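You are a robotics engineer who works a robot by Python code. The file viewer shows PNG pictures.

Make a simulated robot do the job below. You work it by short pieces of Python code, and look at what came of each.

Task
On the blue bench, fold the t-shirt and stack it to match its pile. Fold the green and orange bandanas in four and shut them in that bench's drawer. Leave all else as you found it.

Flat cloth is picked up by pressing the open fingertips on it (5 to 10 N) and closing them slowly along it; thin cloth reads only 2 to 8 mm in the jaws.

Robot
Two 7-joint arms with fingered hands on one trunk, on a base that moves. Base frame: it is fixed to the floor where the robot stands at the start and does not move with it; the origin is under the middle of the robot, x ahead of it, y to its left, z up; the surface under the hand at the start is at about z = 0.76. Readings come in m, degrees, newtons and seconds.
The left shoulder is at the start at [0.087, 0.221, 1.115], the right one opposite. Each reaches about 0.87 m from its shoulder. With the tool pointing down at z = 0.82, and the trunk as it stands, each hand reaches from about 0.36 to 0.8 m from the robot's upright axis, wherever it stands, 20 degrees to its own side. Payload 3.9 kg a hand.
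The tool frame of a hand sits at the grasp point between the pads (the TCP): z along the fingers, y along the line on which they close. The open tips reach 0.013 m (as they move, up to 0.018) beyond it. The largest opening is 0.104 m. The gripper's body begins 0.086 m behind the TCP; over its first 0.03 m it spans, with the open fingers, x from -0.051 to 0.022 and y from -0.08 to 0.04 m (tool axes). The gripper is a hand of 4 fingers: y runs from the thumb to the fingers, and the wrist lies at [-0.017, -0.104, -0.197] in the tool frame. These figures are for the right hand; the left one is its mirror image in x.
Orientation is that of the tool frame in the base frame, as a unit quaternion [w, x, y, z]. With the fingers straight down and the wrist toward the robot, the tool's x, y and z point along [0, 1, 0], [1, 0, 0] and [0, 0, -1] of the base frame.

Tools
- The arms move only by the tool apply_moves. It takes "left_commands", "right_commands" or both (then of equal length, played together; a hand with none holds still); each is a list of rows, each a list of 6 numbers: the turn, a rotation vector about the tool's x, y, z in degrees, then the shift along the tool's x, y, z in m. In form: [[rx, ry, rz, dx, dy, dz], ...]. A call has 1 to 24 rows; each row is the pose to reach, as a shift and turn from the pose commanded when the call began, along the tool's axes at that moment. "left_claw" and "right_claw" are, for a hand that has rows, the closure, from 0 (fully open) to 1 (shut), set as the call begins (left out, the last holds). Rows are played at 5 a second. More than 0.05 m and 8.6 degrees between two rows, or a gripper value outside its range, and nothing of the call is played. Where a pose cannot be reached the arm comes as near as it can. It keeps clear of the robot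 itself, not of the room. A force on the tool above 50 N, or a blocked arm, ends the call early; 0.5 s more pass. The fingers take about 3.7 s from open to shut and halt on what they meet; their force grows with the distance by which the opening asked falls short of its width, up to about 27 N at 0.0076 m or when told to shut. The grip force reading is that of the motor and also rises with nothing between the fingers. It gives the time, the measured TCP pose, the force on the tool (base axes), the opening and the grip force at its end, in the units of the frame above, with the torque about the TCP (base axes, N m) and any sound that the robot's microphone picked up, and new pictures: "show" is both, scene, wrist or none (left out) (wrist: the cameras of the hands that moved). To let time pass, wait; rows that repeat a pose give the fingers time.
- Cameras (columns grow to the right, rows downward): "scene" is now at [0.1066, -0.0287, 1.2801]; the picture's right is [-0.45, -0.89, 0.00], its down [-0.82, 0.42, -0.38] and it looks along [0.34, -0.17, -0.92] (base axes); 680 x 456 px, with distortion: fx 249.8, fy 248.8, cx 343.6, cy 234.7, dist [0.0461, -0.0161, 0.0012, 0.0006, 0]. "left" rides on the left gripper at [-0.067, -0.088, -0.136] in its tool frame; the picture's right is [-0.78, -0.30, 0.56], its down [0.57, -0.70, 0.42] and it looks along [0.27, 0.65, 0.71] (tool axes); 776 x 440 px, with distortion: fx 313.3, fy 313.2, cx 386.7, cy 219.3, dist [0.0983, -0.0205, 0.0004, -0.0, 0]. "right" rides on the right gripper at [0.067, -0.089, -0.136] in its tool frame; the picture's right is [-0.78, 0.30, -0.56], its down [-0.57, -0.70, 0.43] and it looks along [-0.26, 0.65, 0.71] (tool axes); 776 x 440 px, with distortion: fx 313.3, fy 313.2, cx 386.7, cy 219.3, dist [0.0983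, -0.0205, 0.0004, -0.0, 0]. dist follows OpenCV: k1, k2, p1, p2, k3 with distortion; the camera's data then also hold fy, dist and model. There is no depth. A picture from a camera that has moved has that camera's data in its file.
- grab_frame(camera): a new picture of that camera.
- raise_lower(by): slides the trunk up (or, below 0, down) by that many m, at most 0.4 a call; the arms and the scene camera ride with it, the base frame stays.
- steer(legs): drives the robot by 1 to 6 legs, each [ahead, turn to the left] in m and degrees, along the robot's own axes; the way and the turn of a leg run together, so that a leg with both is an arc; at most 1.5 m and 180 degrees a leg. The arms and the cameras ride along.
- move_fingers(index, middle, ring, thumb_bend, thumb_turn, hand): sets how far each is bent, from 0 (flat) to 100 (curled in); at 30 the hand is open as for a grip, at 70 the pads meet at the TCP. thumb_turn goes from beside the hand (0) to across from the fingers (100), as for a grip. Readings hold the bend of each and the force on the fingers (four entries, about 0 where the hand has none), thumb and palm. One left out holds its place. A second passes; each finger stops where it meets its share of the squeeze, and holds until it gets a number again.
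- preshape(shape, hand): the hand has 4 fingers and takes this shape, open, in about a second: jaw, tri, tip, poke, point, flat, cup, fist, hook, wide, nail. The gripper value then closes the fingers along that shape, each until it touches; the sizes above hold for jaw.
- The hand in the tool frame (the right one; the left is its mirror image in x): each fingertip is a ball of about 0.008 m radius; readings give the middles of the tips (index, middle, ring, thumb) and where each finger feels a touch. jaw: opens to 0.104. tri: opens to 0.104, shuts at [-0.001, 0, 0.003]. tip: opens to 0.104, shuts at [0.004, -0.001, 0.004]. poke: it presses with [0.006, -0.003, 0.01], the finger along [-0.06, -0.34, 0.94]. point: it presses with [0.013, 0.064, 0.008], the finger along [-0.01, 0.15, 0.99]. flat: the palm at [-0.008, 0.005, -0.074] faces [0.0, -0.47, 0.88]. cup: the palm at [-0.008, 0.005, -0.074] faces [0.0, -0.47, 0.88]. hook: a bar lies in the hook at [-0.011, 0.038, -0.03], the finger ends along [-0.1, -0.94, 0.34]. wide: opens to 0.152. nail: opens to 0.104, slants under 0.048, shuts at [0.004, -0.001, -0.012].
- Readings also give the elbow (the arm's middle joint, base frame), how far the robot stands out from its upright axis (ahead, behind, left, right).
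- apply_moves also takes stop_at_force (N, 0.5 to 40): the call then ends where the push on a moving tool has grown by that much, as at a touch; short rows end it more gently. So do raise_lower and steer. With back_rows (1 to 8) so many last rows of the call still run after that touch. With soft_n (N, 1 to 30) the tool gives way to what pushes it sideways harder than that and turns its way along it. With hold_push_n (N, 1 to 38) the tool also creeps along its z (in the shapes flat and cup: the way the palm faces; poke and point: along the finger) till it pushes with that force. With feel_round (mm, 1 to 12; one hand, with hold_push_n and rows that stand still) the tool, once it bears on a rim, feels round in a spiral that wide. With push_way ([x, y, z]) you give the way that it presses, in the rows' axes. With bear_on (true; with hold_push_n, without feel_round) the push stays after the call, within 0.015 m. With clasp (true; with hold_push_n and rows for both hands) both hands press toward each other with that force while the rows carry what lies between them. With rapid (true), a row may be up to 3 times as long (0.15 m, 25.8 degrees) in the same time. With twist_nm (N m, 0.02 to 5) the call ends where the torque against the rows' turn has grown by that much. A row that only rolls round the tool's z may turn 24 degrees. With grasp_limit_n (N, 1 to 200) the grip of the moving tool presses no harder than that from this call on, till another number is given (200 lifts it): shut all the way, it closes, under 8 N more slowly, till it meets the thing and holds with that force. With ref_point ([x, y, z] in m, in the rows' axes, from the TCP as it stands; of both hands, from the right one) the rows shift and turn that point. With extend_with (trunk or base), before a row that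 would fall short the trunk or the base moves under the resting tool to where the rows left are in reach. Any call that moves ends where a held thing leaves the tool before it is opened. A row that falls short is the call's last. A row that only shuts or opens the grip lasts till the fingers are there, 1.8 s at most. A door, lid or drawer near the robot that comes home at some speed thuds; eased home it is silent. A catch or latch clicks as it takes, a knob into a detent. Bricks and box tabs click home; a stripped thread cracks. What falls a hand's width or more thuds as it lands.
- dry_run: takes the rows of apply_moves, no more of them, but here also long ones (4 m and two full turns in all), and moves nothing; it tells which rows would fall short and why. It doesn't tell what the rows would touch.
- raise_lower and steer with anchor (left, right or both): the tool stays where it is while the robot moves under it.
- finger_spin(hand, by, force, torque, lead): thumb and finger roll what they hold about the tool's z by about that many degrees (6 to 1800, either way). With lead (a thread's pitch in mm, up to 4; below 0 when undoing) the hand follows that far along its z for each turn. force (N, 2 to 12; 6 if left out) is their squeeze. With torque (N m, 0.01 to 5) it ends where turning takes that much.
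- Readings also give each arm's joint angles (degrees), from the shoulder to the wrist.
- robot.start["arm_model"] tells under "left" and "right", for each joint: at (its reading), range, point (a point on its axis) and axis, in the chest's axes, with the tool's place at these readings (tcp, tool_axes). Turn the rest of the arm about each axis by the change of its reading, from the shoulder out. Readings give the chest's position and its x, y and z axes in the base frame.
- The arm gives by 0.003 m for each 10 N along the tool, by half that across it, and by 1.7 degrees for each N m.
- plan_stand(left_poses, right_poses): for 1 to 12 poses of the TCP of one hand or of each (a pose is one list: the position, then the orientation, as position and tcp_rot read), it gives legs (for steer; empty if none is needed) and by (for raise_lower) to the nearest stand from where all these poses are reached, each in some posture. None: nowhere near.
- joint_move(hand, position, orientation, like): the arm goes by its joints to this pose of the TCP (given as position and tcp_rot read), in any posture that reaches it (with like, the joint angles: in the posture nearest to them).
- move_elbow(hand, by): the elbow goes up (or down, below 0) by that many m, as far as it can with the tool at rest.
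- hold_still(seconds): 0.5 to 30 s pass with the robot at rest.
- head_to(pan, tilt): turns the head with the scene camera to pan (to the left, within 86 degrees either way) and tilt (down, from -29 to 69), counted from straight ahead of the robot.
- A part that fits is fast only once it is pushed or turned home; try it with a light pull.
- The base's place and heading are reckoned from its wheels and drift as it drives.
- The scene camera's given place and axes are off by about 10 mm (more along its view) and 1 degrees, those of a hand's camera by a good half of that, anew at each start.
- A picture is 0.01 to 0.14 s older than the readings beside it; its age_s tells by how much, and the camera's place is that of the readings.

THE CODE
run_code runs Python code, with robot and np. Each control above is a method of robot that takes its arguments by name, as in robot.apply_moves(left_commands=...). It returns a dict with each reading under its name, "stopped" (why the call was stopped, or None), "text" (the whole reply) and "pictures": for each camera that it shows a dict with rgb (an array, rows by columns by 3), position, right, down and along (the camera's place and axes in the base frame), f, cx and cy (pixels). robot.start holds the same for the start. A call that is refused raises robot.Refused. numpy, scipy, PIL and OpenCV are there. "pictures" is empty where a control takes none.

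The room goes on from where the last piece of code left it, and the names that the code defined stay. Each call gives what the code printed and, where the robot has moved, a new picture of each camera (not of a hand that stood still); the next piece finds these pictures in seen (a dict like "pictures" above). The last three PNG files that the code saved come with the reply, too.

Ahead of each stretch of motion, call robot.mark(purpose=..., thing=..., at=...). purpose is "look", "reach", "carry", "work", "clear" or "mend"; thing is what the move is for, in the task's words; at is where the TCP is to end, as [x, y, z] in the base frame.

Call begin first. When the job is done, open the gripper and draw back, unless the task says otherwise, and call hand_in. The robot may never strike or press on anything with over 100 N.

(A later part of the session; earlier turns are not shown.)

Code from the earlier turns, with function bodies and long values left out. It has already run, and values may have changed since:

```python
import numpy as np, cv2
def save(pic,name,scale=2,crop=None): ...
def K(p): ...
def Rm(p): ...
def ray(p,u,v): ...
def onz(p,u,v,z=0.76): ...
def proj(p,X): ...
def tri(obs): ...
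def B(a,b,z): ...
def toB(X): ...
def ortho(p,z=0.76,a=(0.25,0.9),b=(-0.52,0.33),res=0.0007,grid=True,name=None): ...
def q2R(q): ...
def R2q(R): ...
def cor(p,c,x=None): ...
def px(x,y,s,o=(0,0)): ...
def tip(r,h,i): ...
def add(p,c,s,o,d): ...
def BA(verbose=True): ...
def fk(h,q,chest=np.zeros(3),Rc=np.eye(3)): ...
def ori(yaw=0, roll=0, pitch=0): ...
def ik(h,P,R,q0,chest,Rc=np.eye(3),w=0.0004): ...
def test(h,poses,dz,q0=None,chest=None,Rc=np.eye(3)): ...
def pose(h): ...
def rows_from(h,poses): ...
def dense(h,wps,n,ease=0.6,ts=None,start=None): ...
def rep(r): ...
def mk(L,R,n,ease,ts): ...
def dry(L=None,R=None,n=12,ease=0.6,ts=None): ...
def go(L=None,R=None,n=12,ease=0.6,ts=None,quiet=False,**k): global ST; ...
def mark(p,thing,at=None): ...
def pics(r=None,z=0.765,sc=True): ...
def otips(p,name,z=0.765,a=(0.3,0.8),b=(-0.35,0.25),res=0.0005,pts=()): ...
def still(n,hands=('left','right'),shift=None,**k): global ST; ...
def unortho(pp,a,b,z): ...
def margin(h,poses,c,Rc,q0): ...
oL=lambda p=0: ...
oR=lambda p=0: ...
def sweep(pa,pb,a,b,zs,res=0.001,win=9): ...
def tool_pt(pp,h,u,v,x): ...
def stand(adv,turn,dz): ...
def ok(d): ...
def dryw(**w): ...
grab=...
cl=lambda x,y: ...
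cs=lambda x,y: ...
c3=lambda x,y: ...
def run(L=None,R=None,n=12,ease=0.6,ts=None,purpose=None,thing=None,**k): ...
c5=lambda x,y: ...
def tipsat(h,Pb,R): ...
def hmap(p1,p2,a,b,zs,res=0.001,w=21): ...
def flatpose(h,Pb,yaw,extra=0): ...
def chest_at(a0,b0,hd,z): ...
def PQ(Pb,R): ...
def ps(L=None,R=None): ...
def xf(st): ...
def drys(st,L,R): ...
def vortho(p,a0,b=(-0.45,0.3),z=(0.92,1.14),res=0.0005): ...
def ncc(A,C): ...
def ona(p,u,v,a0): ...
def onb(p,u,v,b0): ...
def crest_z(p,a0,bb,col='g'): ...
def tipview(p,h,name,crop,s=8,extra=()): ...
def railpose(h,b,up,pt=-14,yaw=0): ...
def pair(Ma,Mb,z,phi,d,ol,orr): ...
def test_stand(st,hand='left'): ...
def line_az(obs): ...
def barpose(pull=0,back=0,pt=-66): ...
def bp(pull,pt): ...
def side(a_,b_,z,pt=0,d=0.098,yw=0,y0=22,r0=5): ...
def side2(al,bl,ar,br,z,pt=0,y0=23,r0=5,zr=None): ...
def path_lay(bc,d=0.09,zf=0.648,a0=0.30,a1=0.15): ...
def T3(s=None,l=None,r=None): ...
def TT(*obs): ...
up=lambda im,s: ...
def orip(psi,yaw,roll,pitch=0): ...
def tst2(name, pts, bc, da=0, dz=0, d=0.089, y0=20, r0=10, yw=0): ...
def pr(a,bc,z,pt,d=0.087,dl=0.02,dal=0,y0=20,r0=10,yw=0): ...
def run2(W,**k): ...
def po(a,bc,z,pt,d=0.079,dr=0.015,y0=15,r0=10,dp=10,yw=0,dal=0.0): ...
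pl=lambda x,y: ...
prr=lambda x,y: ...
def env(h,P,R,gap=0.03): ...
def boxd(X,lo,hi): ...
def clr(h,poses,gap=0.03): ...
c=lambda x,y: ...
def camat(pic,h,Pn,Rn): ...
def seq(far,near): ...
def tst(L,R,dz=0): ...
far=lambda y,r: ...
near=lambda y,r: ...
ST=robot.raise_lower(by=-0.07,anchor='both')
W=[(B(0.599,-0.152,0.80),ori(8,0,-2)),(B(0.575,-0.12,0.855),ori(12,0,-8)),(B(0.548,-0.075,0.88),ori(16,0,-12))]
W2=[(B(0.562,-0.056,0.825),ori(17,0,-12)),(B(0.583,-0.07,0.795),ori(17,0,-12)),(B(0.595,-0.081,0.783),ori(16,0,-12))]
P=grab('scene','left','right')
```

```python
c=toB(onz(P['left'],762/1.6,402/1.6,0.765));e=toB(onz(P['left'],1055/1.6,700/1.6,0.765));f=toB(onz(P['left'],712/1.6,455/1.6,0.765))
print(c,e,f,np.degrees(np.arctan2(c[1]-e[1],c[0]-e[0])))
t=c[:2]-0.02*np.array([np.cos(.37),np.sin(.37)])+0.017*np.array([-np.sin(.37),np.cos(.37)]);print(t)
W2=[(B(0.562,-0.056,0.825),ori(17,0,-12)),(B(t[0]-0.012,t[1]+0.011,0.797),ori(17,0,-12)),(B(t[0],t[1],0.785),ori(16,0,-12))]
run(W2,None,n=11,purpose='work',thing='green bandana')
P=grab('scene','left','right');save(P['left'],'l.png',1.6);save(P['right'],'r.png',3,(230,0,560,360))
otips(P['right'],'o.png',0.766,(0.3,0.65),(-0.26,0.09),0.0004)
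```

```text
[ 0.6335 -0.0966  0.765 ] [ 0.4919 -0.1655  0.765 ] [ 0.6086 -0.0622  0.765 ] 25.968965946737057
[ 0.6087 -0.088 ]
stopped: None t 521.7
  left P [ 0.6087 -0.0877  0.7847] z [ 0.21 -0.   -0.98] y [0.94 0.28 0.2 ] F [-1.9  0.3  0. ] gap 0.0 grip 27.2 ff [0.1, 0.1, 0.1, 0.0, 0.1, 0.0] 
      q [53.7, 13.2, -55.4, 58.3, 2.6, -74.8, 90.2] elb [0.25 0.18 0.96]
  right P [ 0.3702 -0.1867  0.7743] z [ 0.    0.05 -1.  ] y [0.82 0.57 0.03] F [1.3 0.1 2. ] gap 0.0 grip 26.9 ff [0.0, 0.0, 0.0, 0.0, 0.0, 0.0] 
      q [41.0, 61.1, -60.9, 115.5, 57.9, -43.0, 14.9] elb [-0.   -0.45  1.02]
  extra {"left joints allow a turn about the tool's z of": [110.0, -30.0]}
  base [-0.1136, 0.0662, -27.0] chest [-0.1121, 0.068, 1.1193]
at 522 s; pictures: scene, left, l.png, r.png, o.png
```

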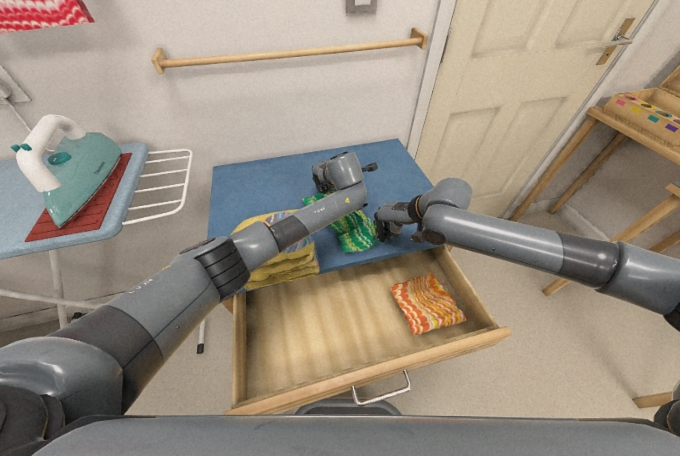

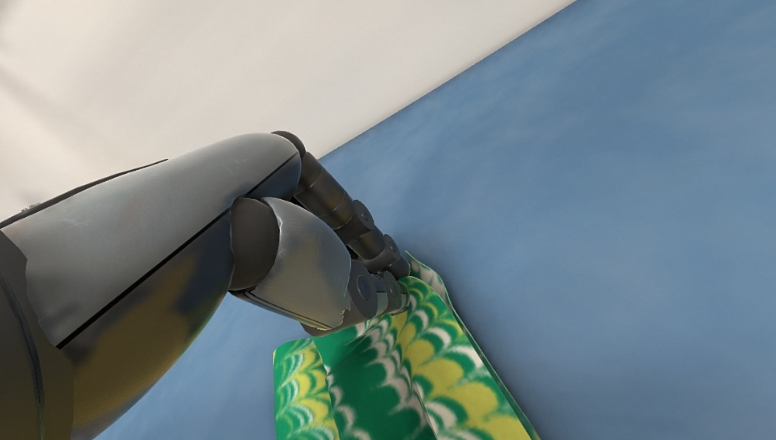

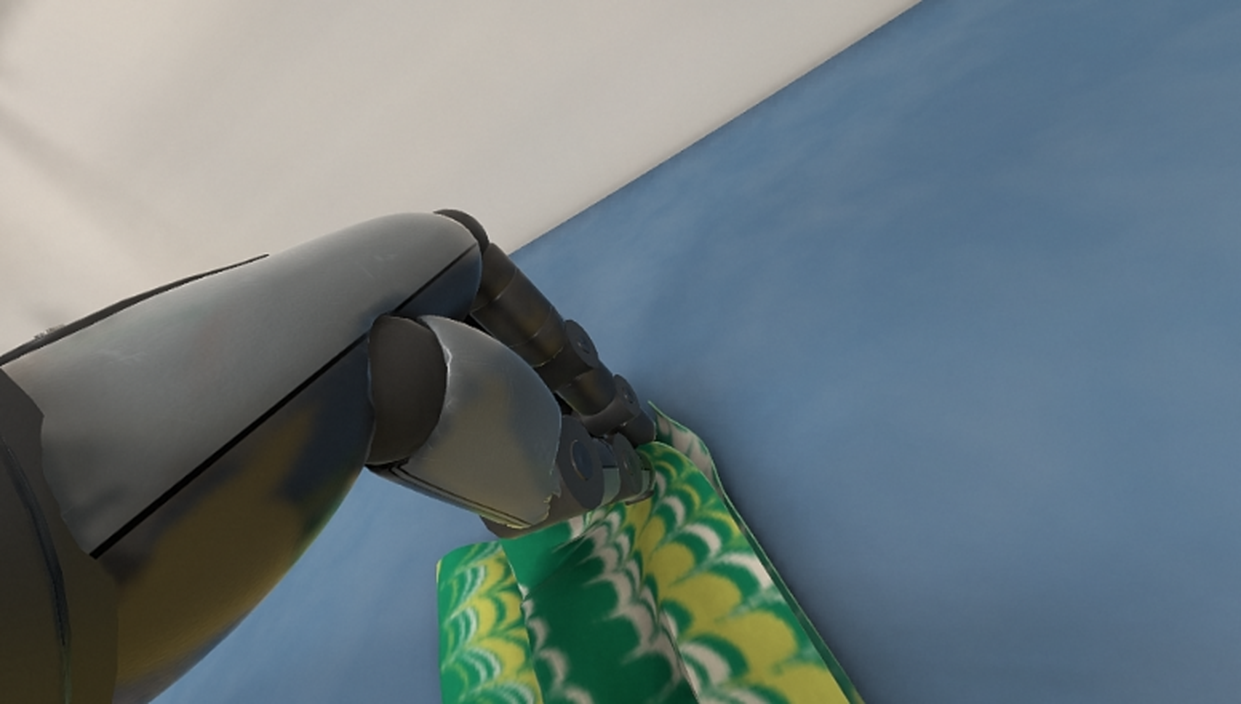

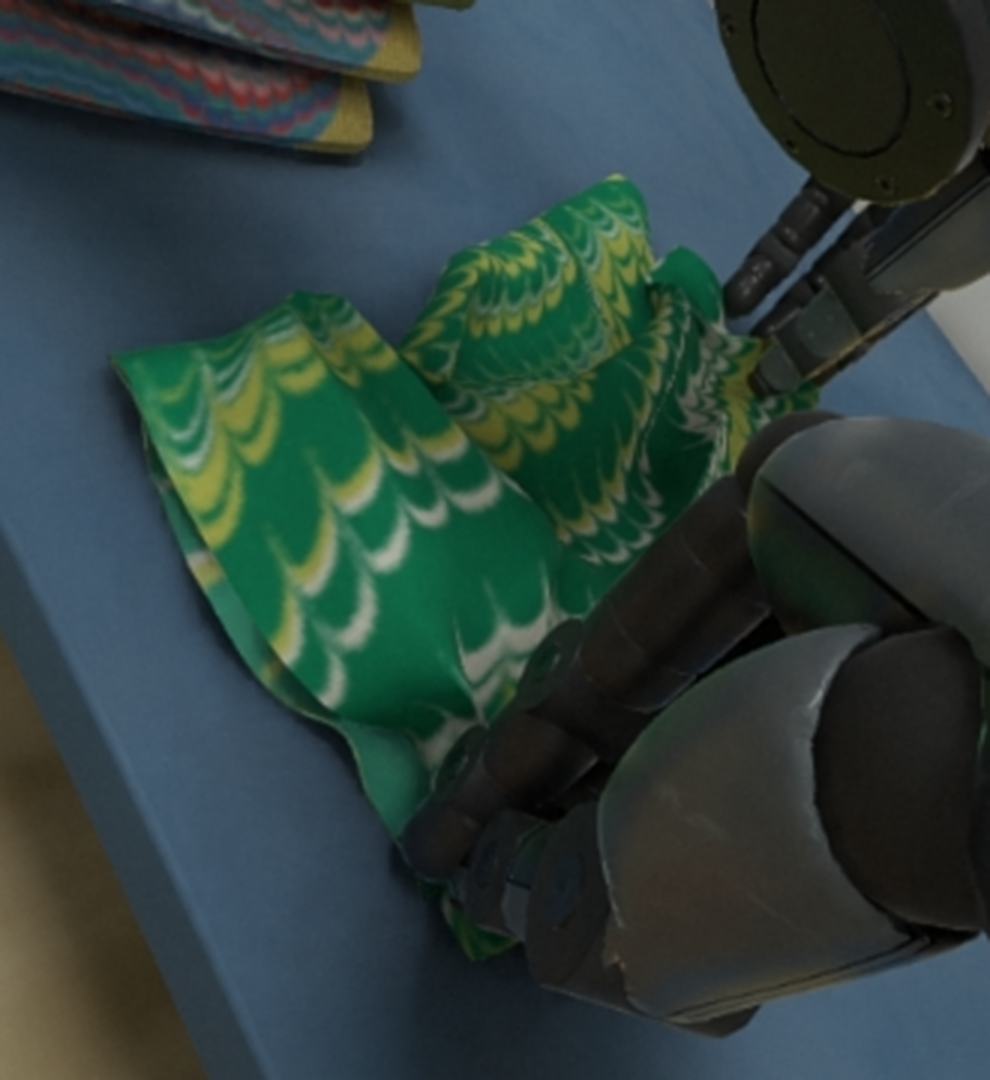

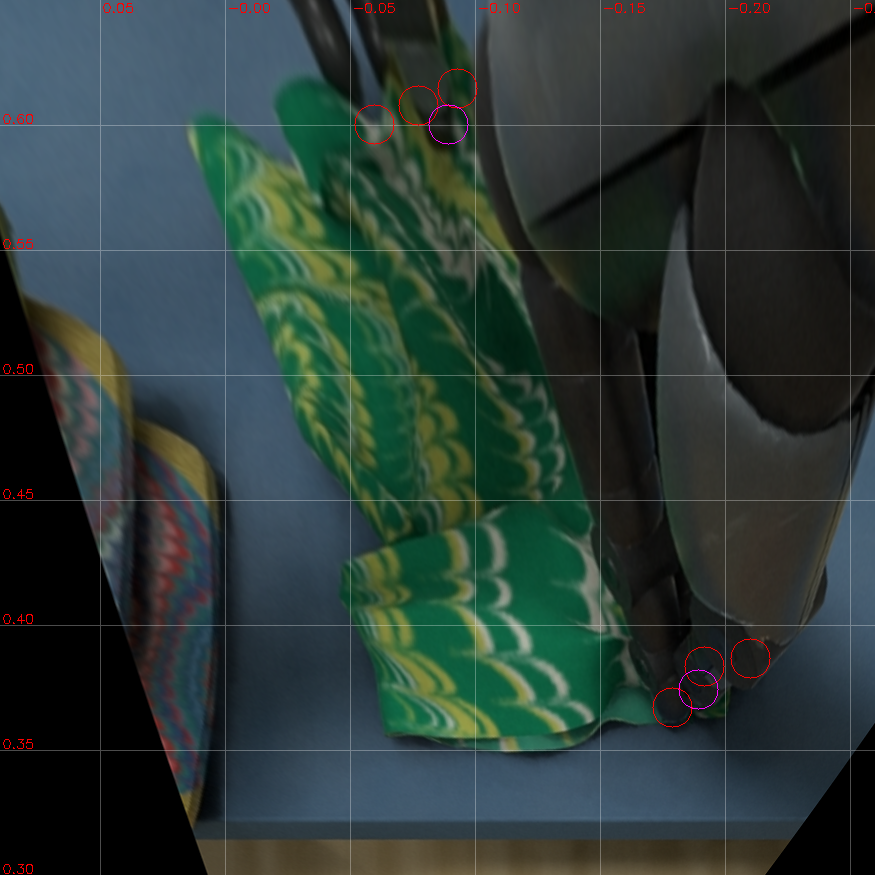

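```python
run([(B(0.603,-0.092,0.825),ori(15,0,-12))],[(B(0.371,-0.185,0.815),ori(35,3,0))],n=6,purpose='work',thing='green bandana')
P=grab('scene','left','right');save(P['left'],'l.png',1.6);save(P['right'],'r.png',3,(230,40,560,400))
```

```text
stopped: None t 523.3
  left P [ 0.6033 -0.0925  0.8249] z [ 0.21  0.   -0.98] y [0.94 0.26 0.2 ] F [0.1 0.9 0.1] gap 0.0 grip 26.6 ff [0.0, 0.0, 0.0, 0.0, 0.1, 0.1] 
      q [55.6, 15.5, -54.5, 64.6, 5.3, -80.0, 87.3] elb [0.26 0.18 0.98]
  right P [ 0.3703 -0.185   0.8144] z [-0.    0.05 -1.  ] y [0.82 0.57 0.03] F [0.2 0.1 0.1] gap 0.0 grip 3.3 ff [0.0, 0.0, 0.0, 0.0, 0.0, 0.0] 
      q [43.7, 63.7, -58.3, 119.2, 61.9, -46.6, 15.9] elb [-0.   -0.45  1.04]
  extra {"left joints allow a turn about the tool's z of": [120.0, -40.0], "right joints allow a turn about the tool's z of": [70.0, -120.0]}
  base [-0.1136, 0.0662, -27.0] chest [-0.1119, 0.068, 1.1188]
at 523 s; pictures: scene, right, left, l.png, r.png
```

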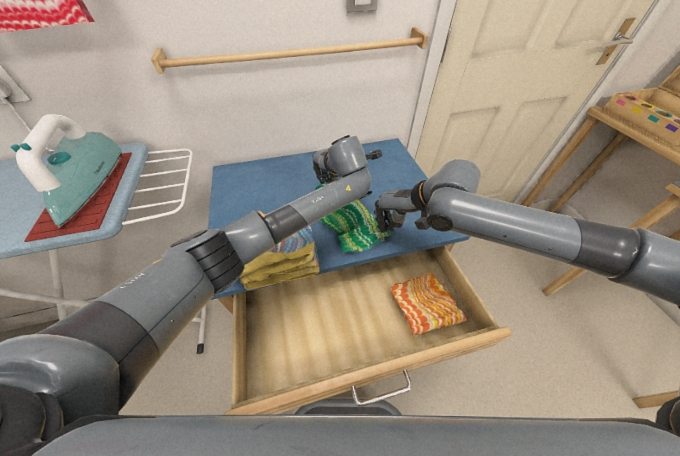

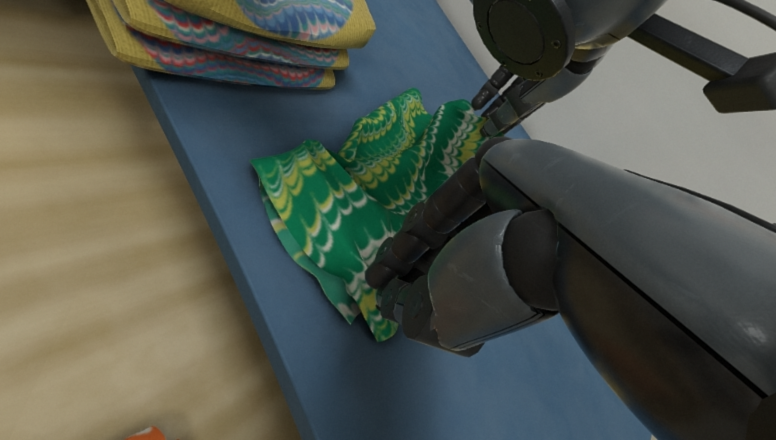

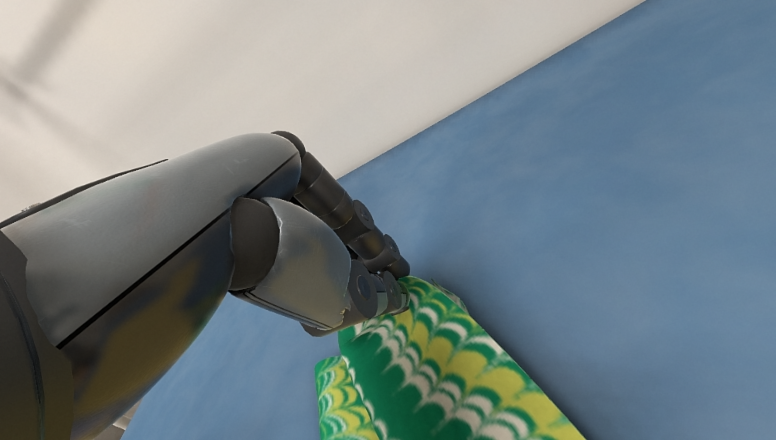

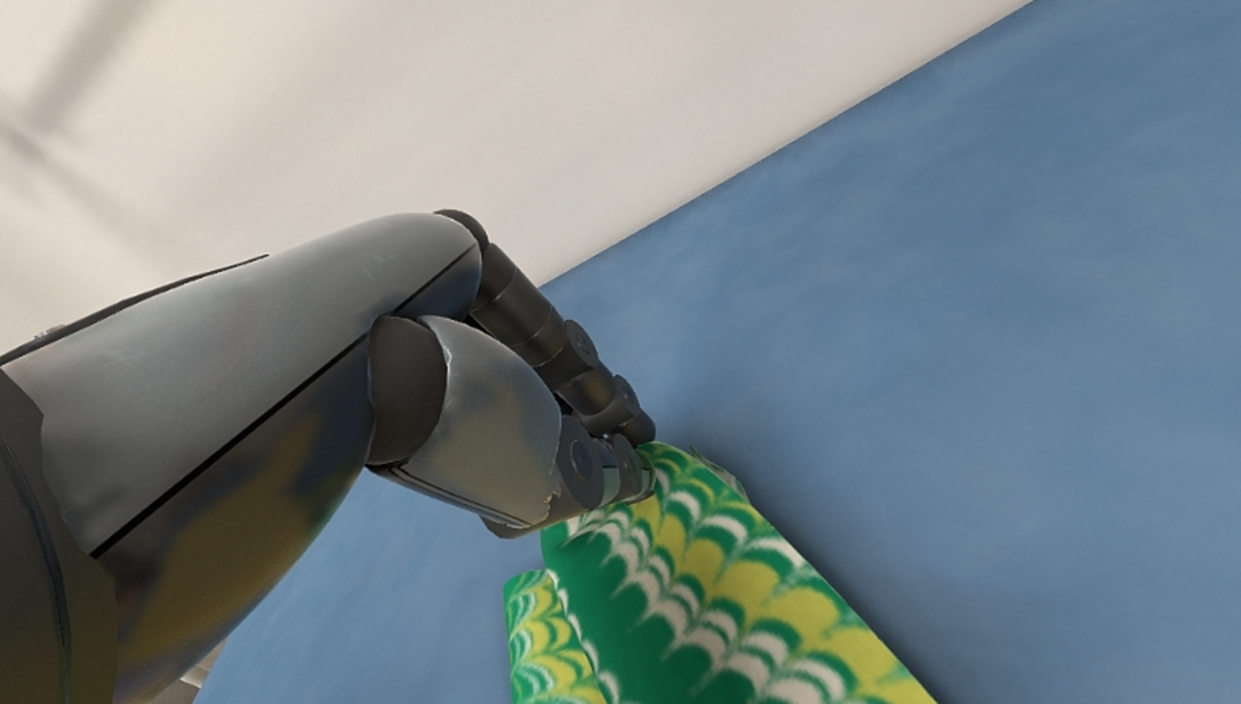

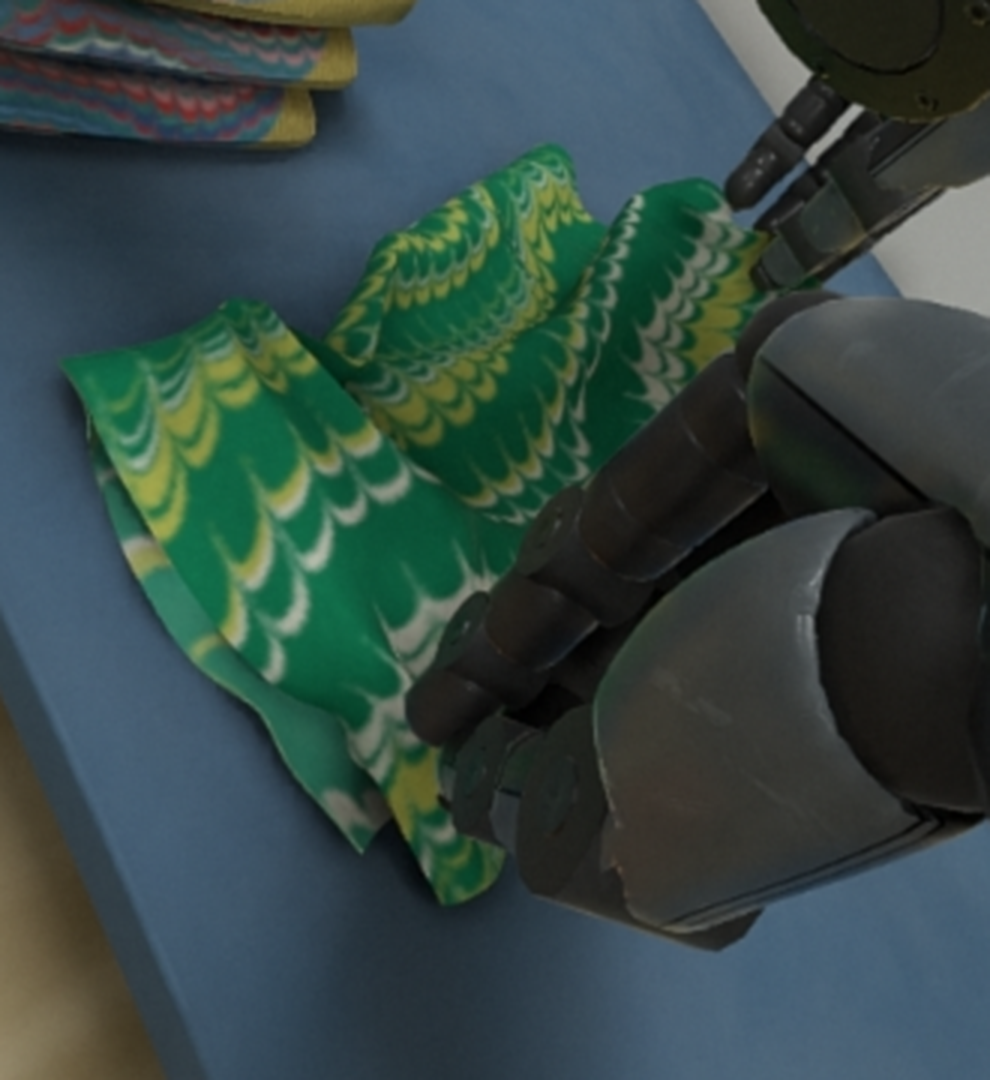

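```python
G2=P
otips(P['right'],'r.png',0.765,(0.3,0.5),(-0.28,-0.03),0.0003)
ortho(P['scene'],0.765,(0.3,0.5),(-0.28,-0.03),0.0003,name='s.png')
for p in [(443,905),(500,870),(362,852),(350,735)]:
    print(p,[toB(onz(P['right'],230+p[0]/3,40+p[1]/3,z)).round(3) for z in (0.763,0.775)])
```

```text
(443, 905) [array([ 0.38 , -0.211,  0.763]), array([ 0.372, -0.209,  0.775])]
(500, 870) [array([ 0.397, -0.212,  0.763]), array([ 0.389, -0.21 ,  0.775])]
(362, 852) [array([ 0.368, -0.192,  0.763]), array([ 0.361, -0.192,  0.775])]
(350, 735) [array([ 0.378, -0.169,  0.763]), array([ 0.371, -0.17 ,  0.775])]
at 523 s; pictures: r.png, s.png
```

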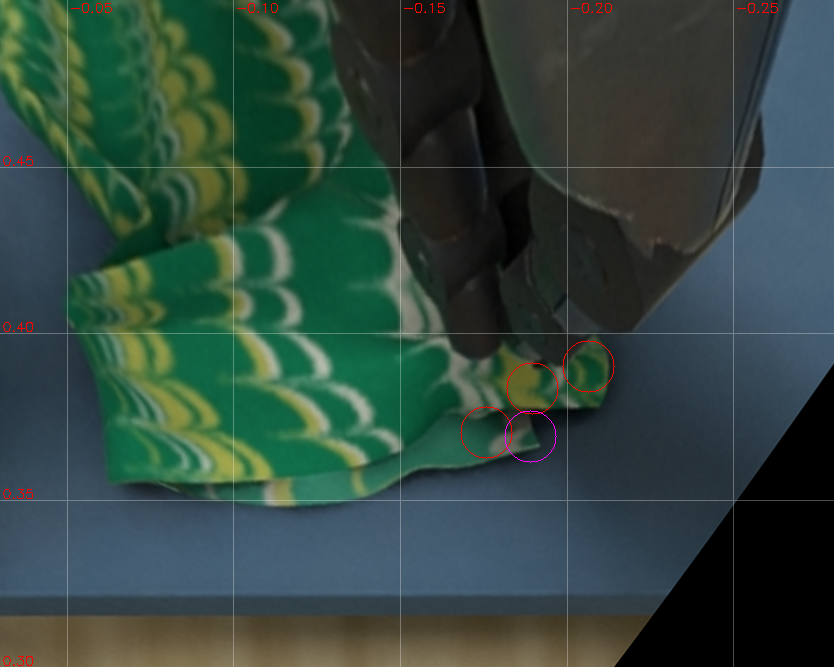

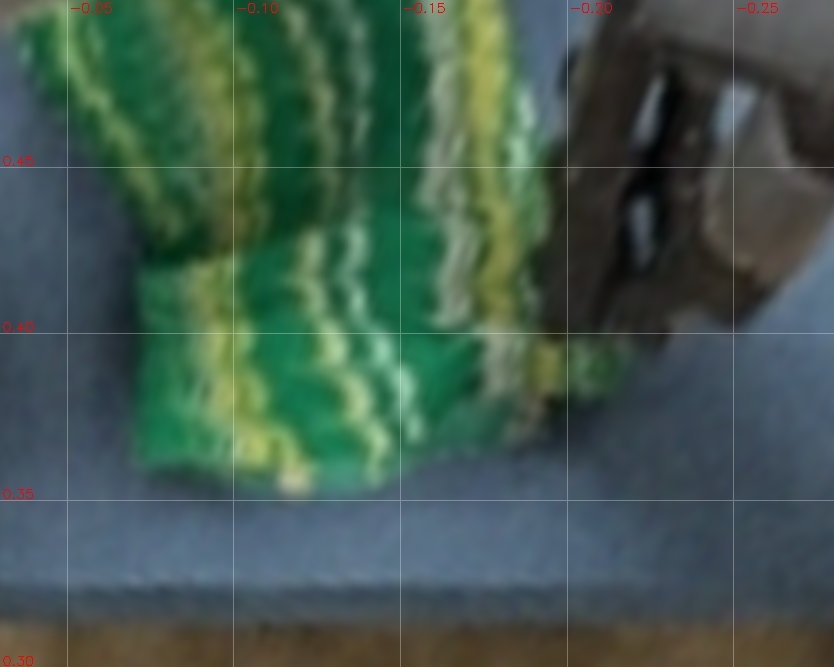

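```python
run(None,[(B(0.382,-0.197,0.803),ori(18,1,0)),(B(0.386,-0.1995,0.781),ori(10,0,0))],n=8,purpose='reach',thing='green bandana',right_claw=0.64)
P=grab('right');save(P['right'],'r0.png',4,(290,180,500,380));otips(P['right'],'o.png',0.765,(0.3,0.5),(-0.28,-0.03),0.0003)
```

```text
stopped: None t 525.3
  left P [ 0.6033 -0.0925  0.8247] z [ 0.21  0.   -0.98] y [0.94 0.26 0.2 ] F [0.  0.9 0. ] gap 0.0 grip 26.6 ff [0.1, 0.0, 0.0, 0.0, 0.1, 0.0] 
      q [55.6, 15.5, -54.5, 64.6, 5.3, -80.0, 87.3] elb [0.26 0.18 0.98]
  right P [ 0.3869 -0.1996  0.7807] z [ 0.  0. -1.] y [0.98 0.18 0.  ] F [-0.1  0.1  0.1] gap 0.0375 grip 0.1 ff [0.0, 0.1, 0.0, 0.0, 0.1, 0.0] 
      q [37.5, 55.8, -58.8, 116.0, 34.0, -56.6, 46.5] elb [-0.   -0.43  1.  ]
  extra {"right joints allow a turn about the tool's z of": [40.0, -130.0]}
  base [-0.1136, 0.0662, -27.0] chest [-0.1118, 0.068, 1.1188]
at 525 s; pictures: scene, right, r0.png, o.png
```

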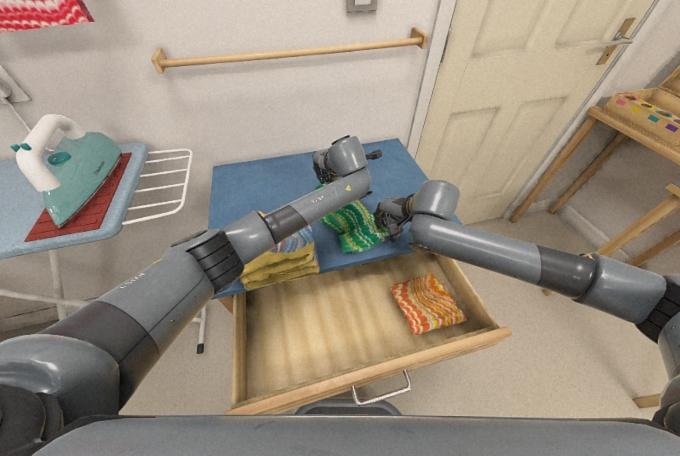

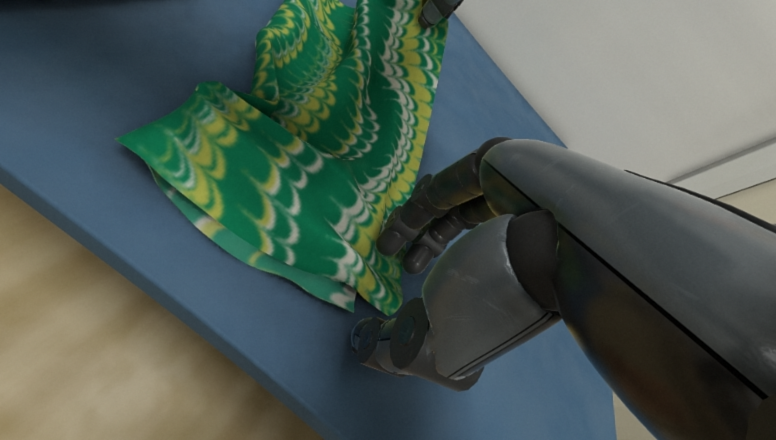

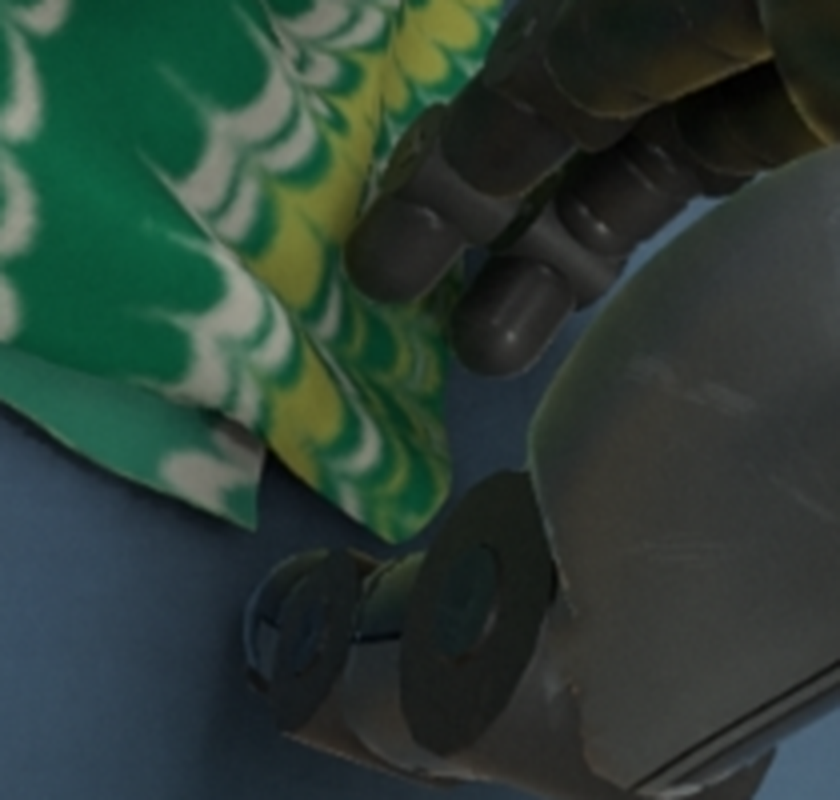

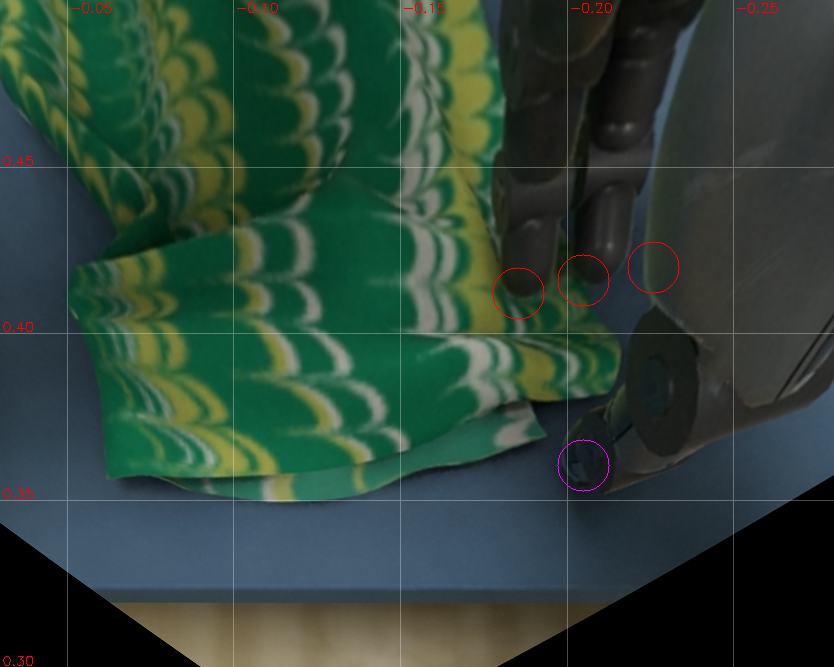

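```python
mark('work','green bandana',B(0.39,-0.2,0.774))
still(3,hands=('right',),shift={'right':B(0.003,-0.001,-0.004)},_m=2,hold_push_n=4)
still(8,hands=('right',),hold_push_n=4.5,right_claw=1.0)
run([(B(0.60,-0.10,0.84),ori(13,0,-12))],[(B(0.392,-0.197,0.815),ori(10,0,0))],n=6,purpose='work',thing='green bandana')
P=grab('scene','left','right');save(P['right'],'r.png',3,(200,40,560,400))
```

```text
stopped: None t 526.2
  left P [ 0.6029 -0.0924  0.825 ] z [ 0.21  0.   -0.98] y [0.94 0.26 0.2 ] F [-0.1  0.9  0. ] gap 0.0 grip 27.4 ff [0.0, 0.1, 0.0, 0.1, 0.1, 0.0] 
      q [55.6, 15.5, -54.5, 64.6, 5.3, -80.0, 87.3] elb [0.26 0.18 0.98]
  right P [ 0.3898 -0.2     0.774 ] z [ 0.  0. -1.] y [0.98 0.19 0.  ] F [0.3 0.1 2.5] gap 0.0375 grip 0.0 ff [0.1, 0.0, 0.1, 0.1, 0.2, 0.1] 
      q [37.3, 55.0, -59.2, 114.7, 33.4, -55.6, 46.1] elb [-0.   -0.43  0.99]
  extra {"right joints allow a turn about the tool's z of": [40.0, -130.0]}
  base [-0.1136, 0.0662, -27.0] chest [-0.1123, 0.0683, 1.1188]
stopped: None t 529.8
  left P [ 0.6023 -0.093   0.8249] z [ 0.21  0.   -0.98] y [0.94 0.26 0.2 ] F [-2.6 -0.6 -0.5] gap 0.0 grip 27.2 ff [0.0, 0.0, 0.0, 0.0, 0.1, 0.0] 
      q [55.6, 15.4, -54.5, 64.7, 5.3, -80.1, 87.3] elb [0.26 0.18 0.98]
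  right P [ 0.3913 -0.1995  0.7747] z [ 0.01  0.   -1.  ] y [0.98 0.19 0.01] F [2.8 1.2 4.7] gap 0.0 grip 27.1 ff [0.0, 0.1, 0.0, 0.0, 0.0, 0.1] 
      q [37.3, 54.9, -59.1, 114.6, 33.2, -55.5, 46.1] elb [-0.   -0.43  0.99]
  extra {'left_mean force': [-2.72, -0.01, -0.52], 'right_mean force': [3.12, 0.62, 4.47], "right joints allow a turn about the tool's z of": [40.0, -130.0]}
  base [-0.1136, 0.0662, -27.0] chest [-0.1122, 0.0683, 1.1188]
stopped: None t 531.5
  left P [ 0.6008 -0.1003  0.8402] z [ 0.21 -0.   -0.98] y [0.95 0.22 0.2 ] F [-0.1  0.9  0.1] gap 0.0 grip 27.4 ff [0.0, 0.0, 0.0, 0.0, 0.0, 0.0] 
      q [56.5, 15.8, -53.8, 66.3, 6.1, -80.6, 84.6] elb [0.26 0.18 0.98]
  right P [ 0.3905 -0.1977  0.8123] z [-0.01 -0.   -1.  ] y [ 0.99  0.17 -0.01] F [ 0.2 -0.1  0.1] gap 0.0 grip 27.1 ff [0.0, 0.0, 0.0, 0.0, 0.0, 0.0] 
      q [40.2, 56.4, -56.7, 118.2, 37.8, -61.1, 46.6] elb [ 0.01 -0.44  1.01]
  extra {"left joints allow a turn about the tool's z of": [120.0, -40.0], "right joints allow a turn about the tool's z of": [40.0, -130.0]}
  base [-0.1136, 0.0662, -27.0] chest [-0.1118, 0.0679, 1.1188]
at 531 s; pictures: scene, right, left, r.png
```

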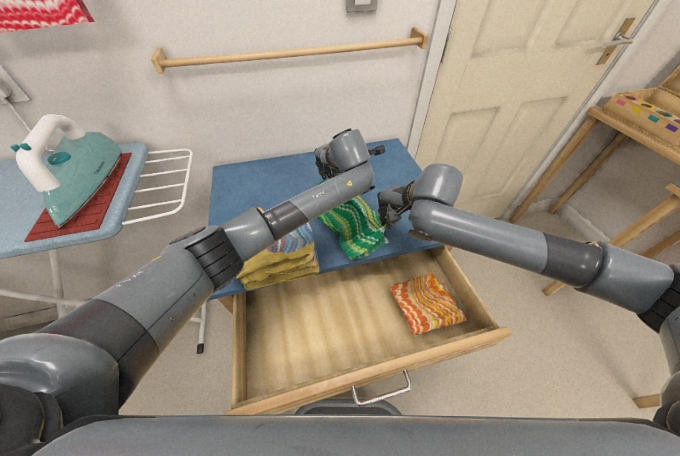

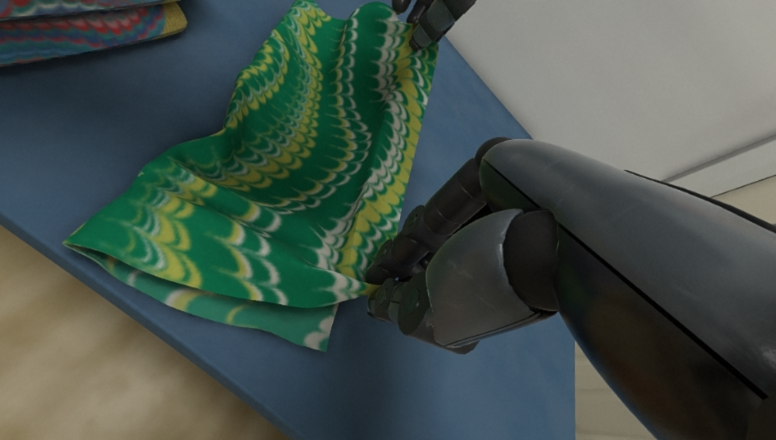

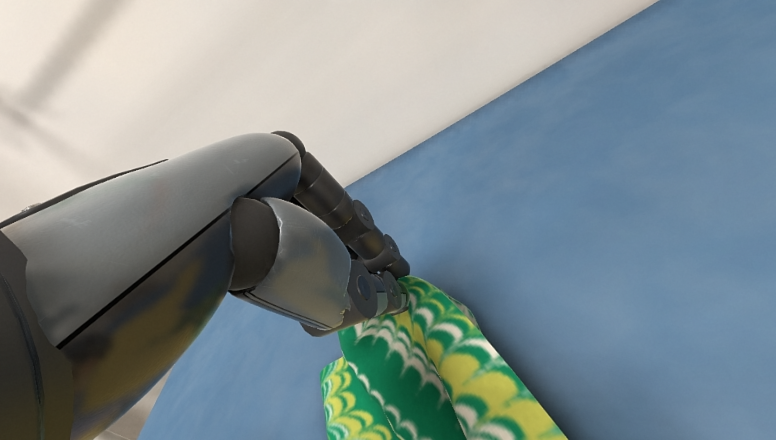

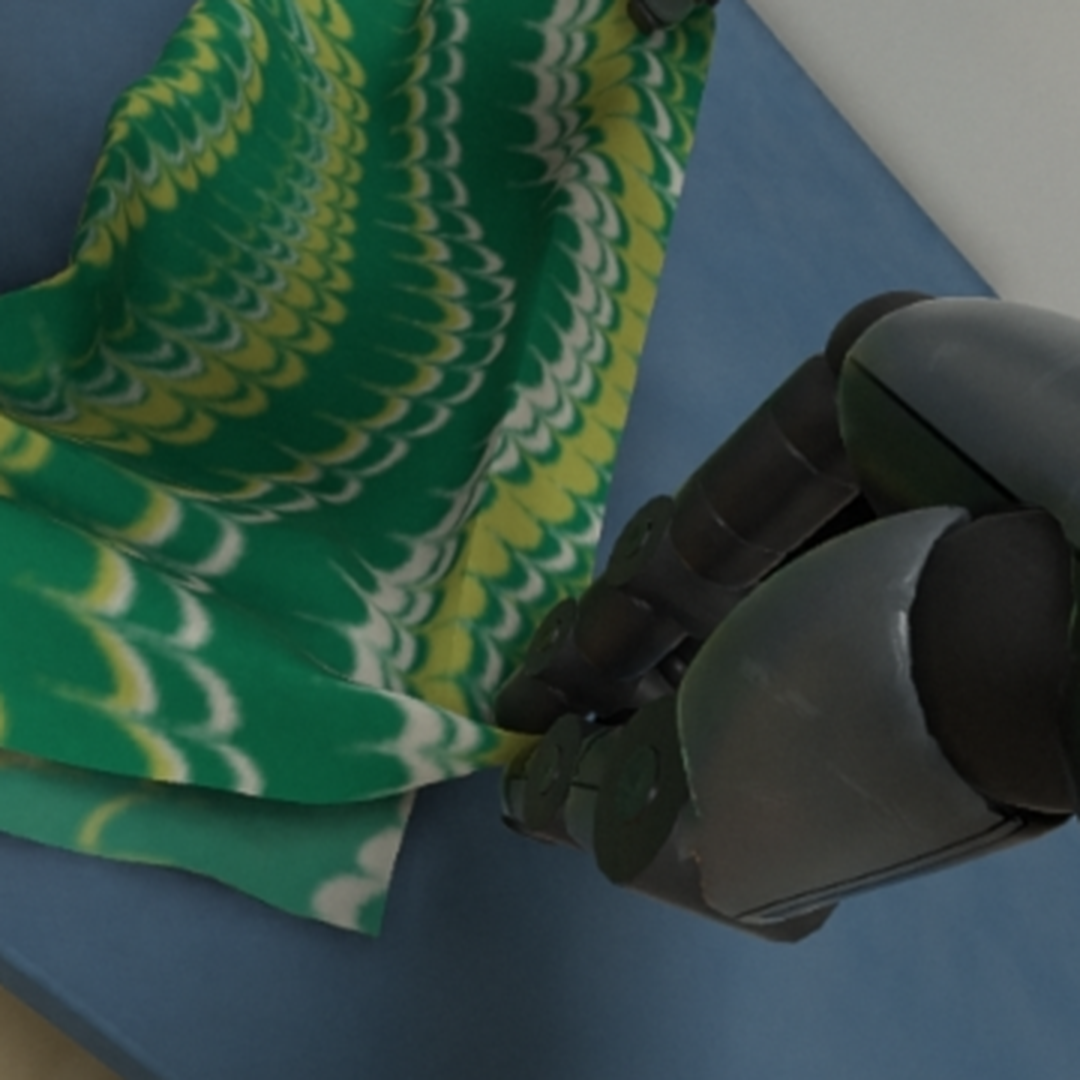

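```python
def NF(bn,bf,z,an=0.372,pl=-12,yl=-5,yr=10,pr_=0,d=0.234):
    af=an+np.sqrt(d*d-(bf-bn)**2)
    return (B(af,bf,z),ori(yl,0,pl)),(B(an,bn,z),ori(yr,3,pr_))
Wup=[NF(-0.175,-0.085,0.92,0.385,yl=10),NF(-0.21,-0.17,1.02,0.376,yl=0,pl=-20,pr_=-8),NF(-0.26,-0.26,1.06,yl=-8,pl=-22,pr_=-8)]
Wdn=[NF(-0.235,-0.235,1.025,pl=-22,pr_=-8,yl=-8),NF(-0.17,-0.17,0.985,pl=-20,pr_=-6,yl=-8),NF(-0.10,-0.10,0.925,pl=-16,pr_=-4,yl=-8),NF(-0.065,-0.065,0.888,pl=-15,yl=-8)]
Wf=[NF(-0.11,-0.11,0.88,pl=-15,yl=-8),NF(-0.17,-0.17,0.84,pl=-15,yl=-8),NF(-0.208,-0.208,0.785,pl=-15,yl=-8)]
A=Wup+Wdn+Wf
tst([w[0] for w in A],[w[1] for w in A])
print(clr('left',[w[0] for w in A],0),clr('right',[w[1] for w in A],0))
dl=dense('left',[w[0] for w in Wup],20,ts=[.33,.7,1]);dr_=dense('right',[w[1] for w in Wup],20,ts=[.33,.7,1])
print(np.round([np.linalg.norm(x[0]-y[0]) for x,y in zip(dl,dr_)],3));dryw(left=dl,right=dr_)
```

```text
dz 0 ['left hand would fall short: row 3, 4 (row 3: the arm would meet the other arm; short by 0.043 m and 4.0 degrees; another posture of the arm reaches the last pose; with extend_with the robot looks for a place from which the rows are in reach)', 'right hand would fall short: row 4, 5 (row 4: the arm would meet the other arm; short by 0.02 m and 0.0 degrees; another posture of the arm reaches the last pose; with extend_with the robot looks for a place from which the rows are in reach)']
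{'edge': np.float64(0.007), 'front': np.float64(0.418), 'rwall': np.float64(0.169), 'pile': np.float64(0.098)} {'edge': np.float64(0.009), 'front': np.float64(0.232), 'rwall': np.float64(0.122), 'pile': np.float64(0.061)}
[0.234 0.234 0.234 0.234 0.234 0.234 0.234 0.234 0.234 0.233 0.233 0.233
 0.234 0.234 0.234 0.234 0.234 0.234 0.234 0.234]
left hand would fall short: row 17, 18, 19, 20 (row 17: the arm would meet the other arm; short by 0.015 m and 1.0 degrees; another posture of the arm reaches the last pose; with extend_with the robot looks for a place from which the rows are in reach)
at 531 s; pictures: scene
```

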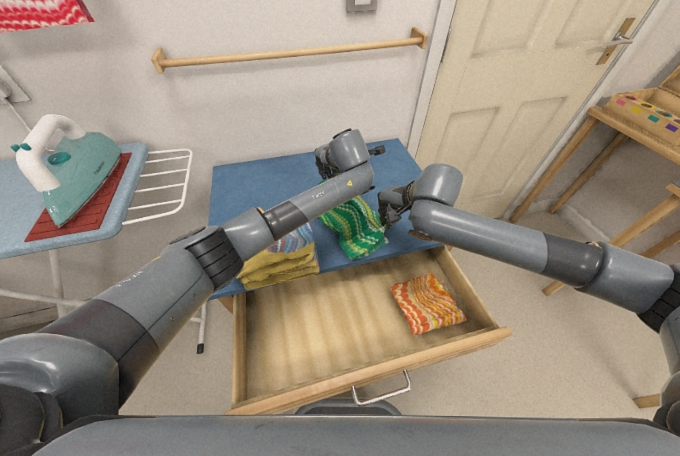

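```python
def mkW(yl,yr,pl,prr,rl=0,rr=3):
    def NF(bn,bf,z,an=0.372,f=1.0,d=0.234,pl_=None):
        af=an+np.sqrt(d*d-(bf-bn)**2)
        return (B(af,bf,z),ori(13+(yl-13)*f,rl*f,pl if pl_ is None else pl_)),(B(an,bn,z),ori(10+(yr-10)*f,rr*f,prr*f))
    Wup=[NF(-0.175,-0.085,0.92,0.385,f=0.3,pl_=-12),NF(-0.21,-0.17,1.02,0.376,f=0.75),NF(-0.26,-0.26,1.06)]
    Wdn=[NF(-0.235,-0.235,1.025),NF(-0.17,-0.17,0.985),NF(-0.10,-0.10,0.925),NF(-0.065,-0.065,0.888)]
    Wf=[NF(-0.11,-0.11,0.88),NF(-0.17,-0.17,0.84),NF(-0.208,-0.208,0.785,pl_=-15)]
    return Wup,Wdn,Wf
for args in [(-15,20,-12,0),(-20,20,-15,0),(-15,15,-15,0,-8,10),(-20,25,-18,0,-5,8),(-10,15,-10,0,-10,12)]:
    Wup,Wdn,Wf=mkW(*args);A=Wup+Wdn+Wf;print(args);tst([w[0] for w in A],[w[1] for w in A])
```

```text
(-15, 20, -12, 0)
  dz 0 ['every row is in reach']
(-20, 20, -15, 0)
  dz 0 ['every row is in reach']
(-15, 15, -15, 0, -8, 10)
  dz 0 ['every row is in reach']
(-20, 25, -18, 0, -5, 8)
  dz 0 ['every row is in reach']
(-10, 15, -10, 0, -10, 12)
  dz 0 ['every row is in reach']
at 531 s; pictures: scene
```

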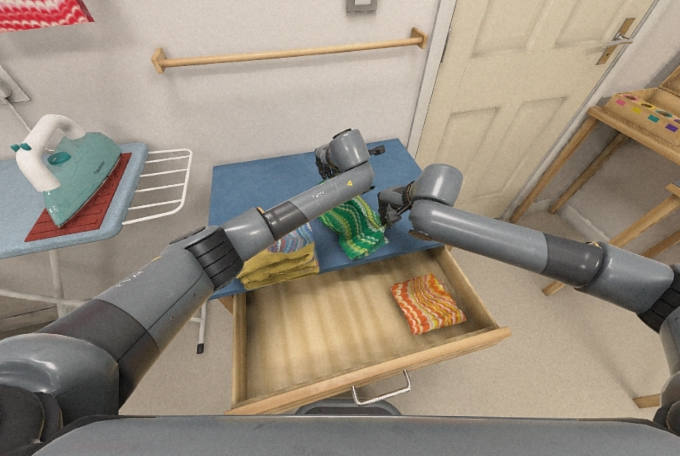

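```python
Wup,Wdn,Wf=mkW(-14,15,-12,0,-6,8)
run2(Wup,n=22,ts=[.33,.7,1],purpose='work',thing='green bandana')
P=grab('scene','left','right');save(P['scene'],'s.png',4,(270,100,520,300));save(P['right'],'r.png',1.5);save(P['left'],'l.png',1.5)
```

```text
stopped: None t 536.4
  left P [ 0.6062 -0.2598  1.0596] z [ 0.21 -0.1  -0.97] y [ 0.94 -0.24  0.23] F [-0.5  0.8 -0.2] gap 0.0 grip 26.6 ff [0.0, 0.0, 0.1, 0.0, 0.0, 0.1] 
      q [90.4, 1.7, -47.2, 37.3, 28.9, -67.7, 53.8] elb [0.26 0.06 1.13]
  right P [ 0.373  -0.2606  1.0596] z [-0.    0.14 -0.99] y [0.97 0.25 0.03] F [ 1.1 -0.4  0.1] gap 0.0 grip 26.6 ff [0.1, 0.0, 0.1, 0.0, 0.0, 0.1] 
      q [50.7, 72.8, -26.2, 120.4, 85.3, -73.5, 28.8] elb [-0.02 -0.47  1.11]
  extra {"left joints allow a turn about the tool's z of": [50.0, 0.0], "right joints allow a turn about the tool's z of": [90.0, -120.0]}
  base [-0.1136, 0.0662, -27.0] chest [-0.1118, 0.0681, 1.119]
at 537 s; pictures: scene, right, left, s.png, r.png, l.png
```

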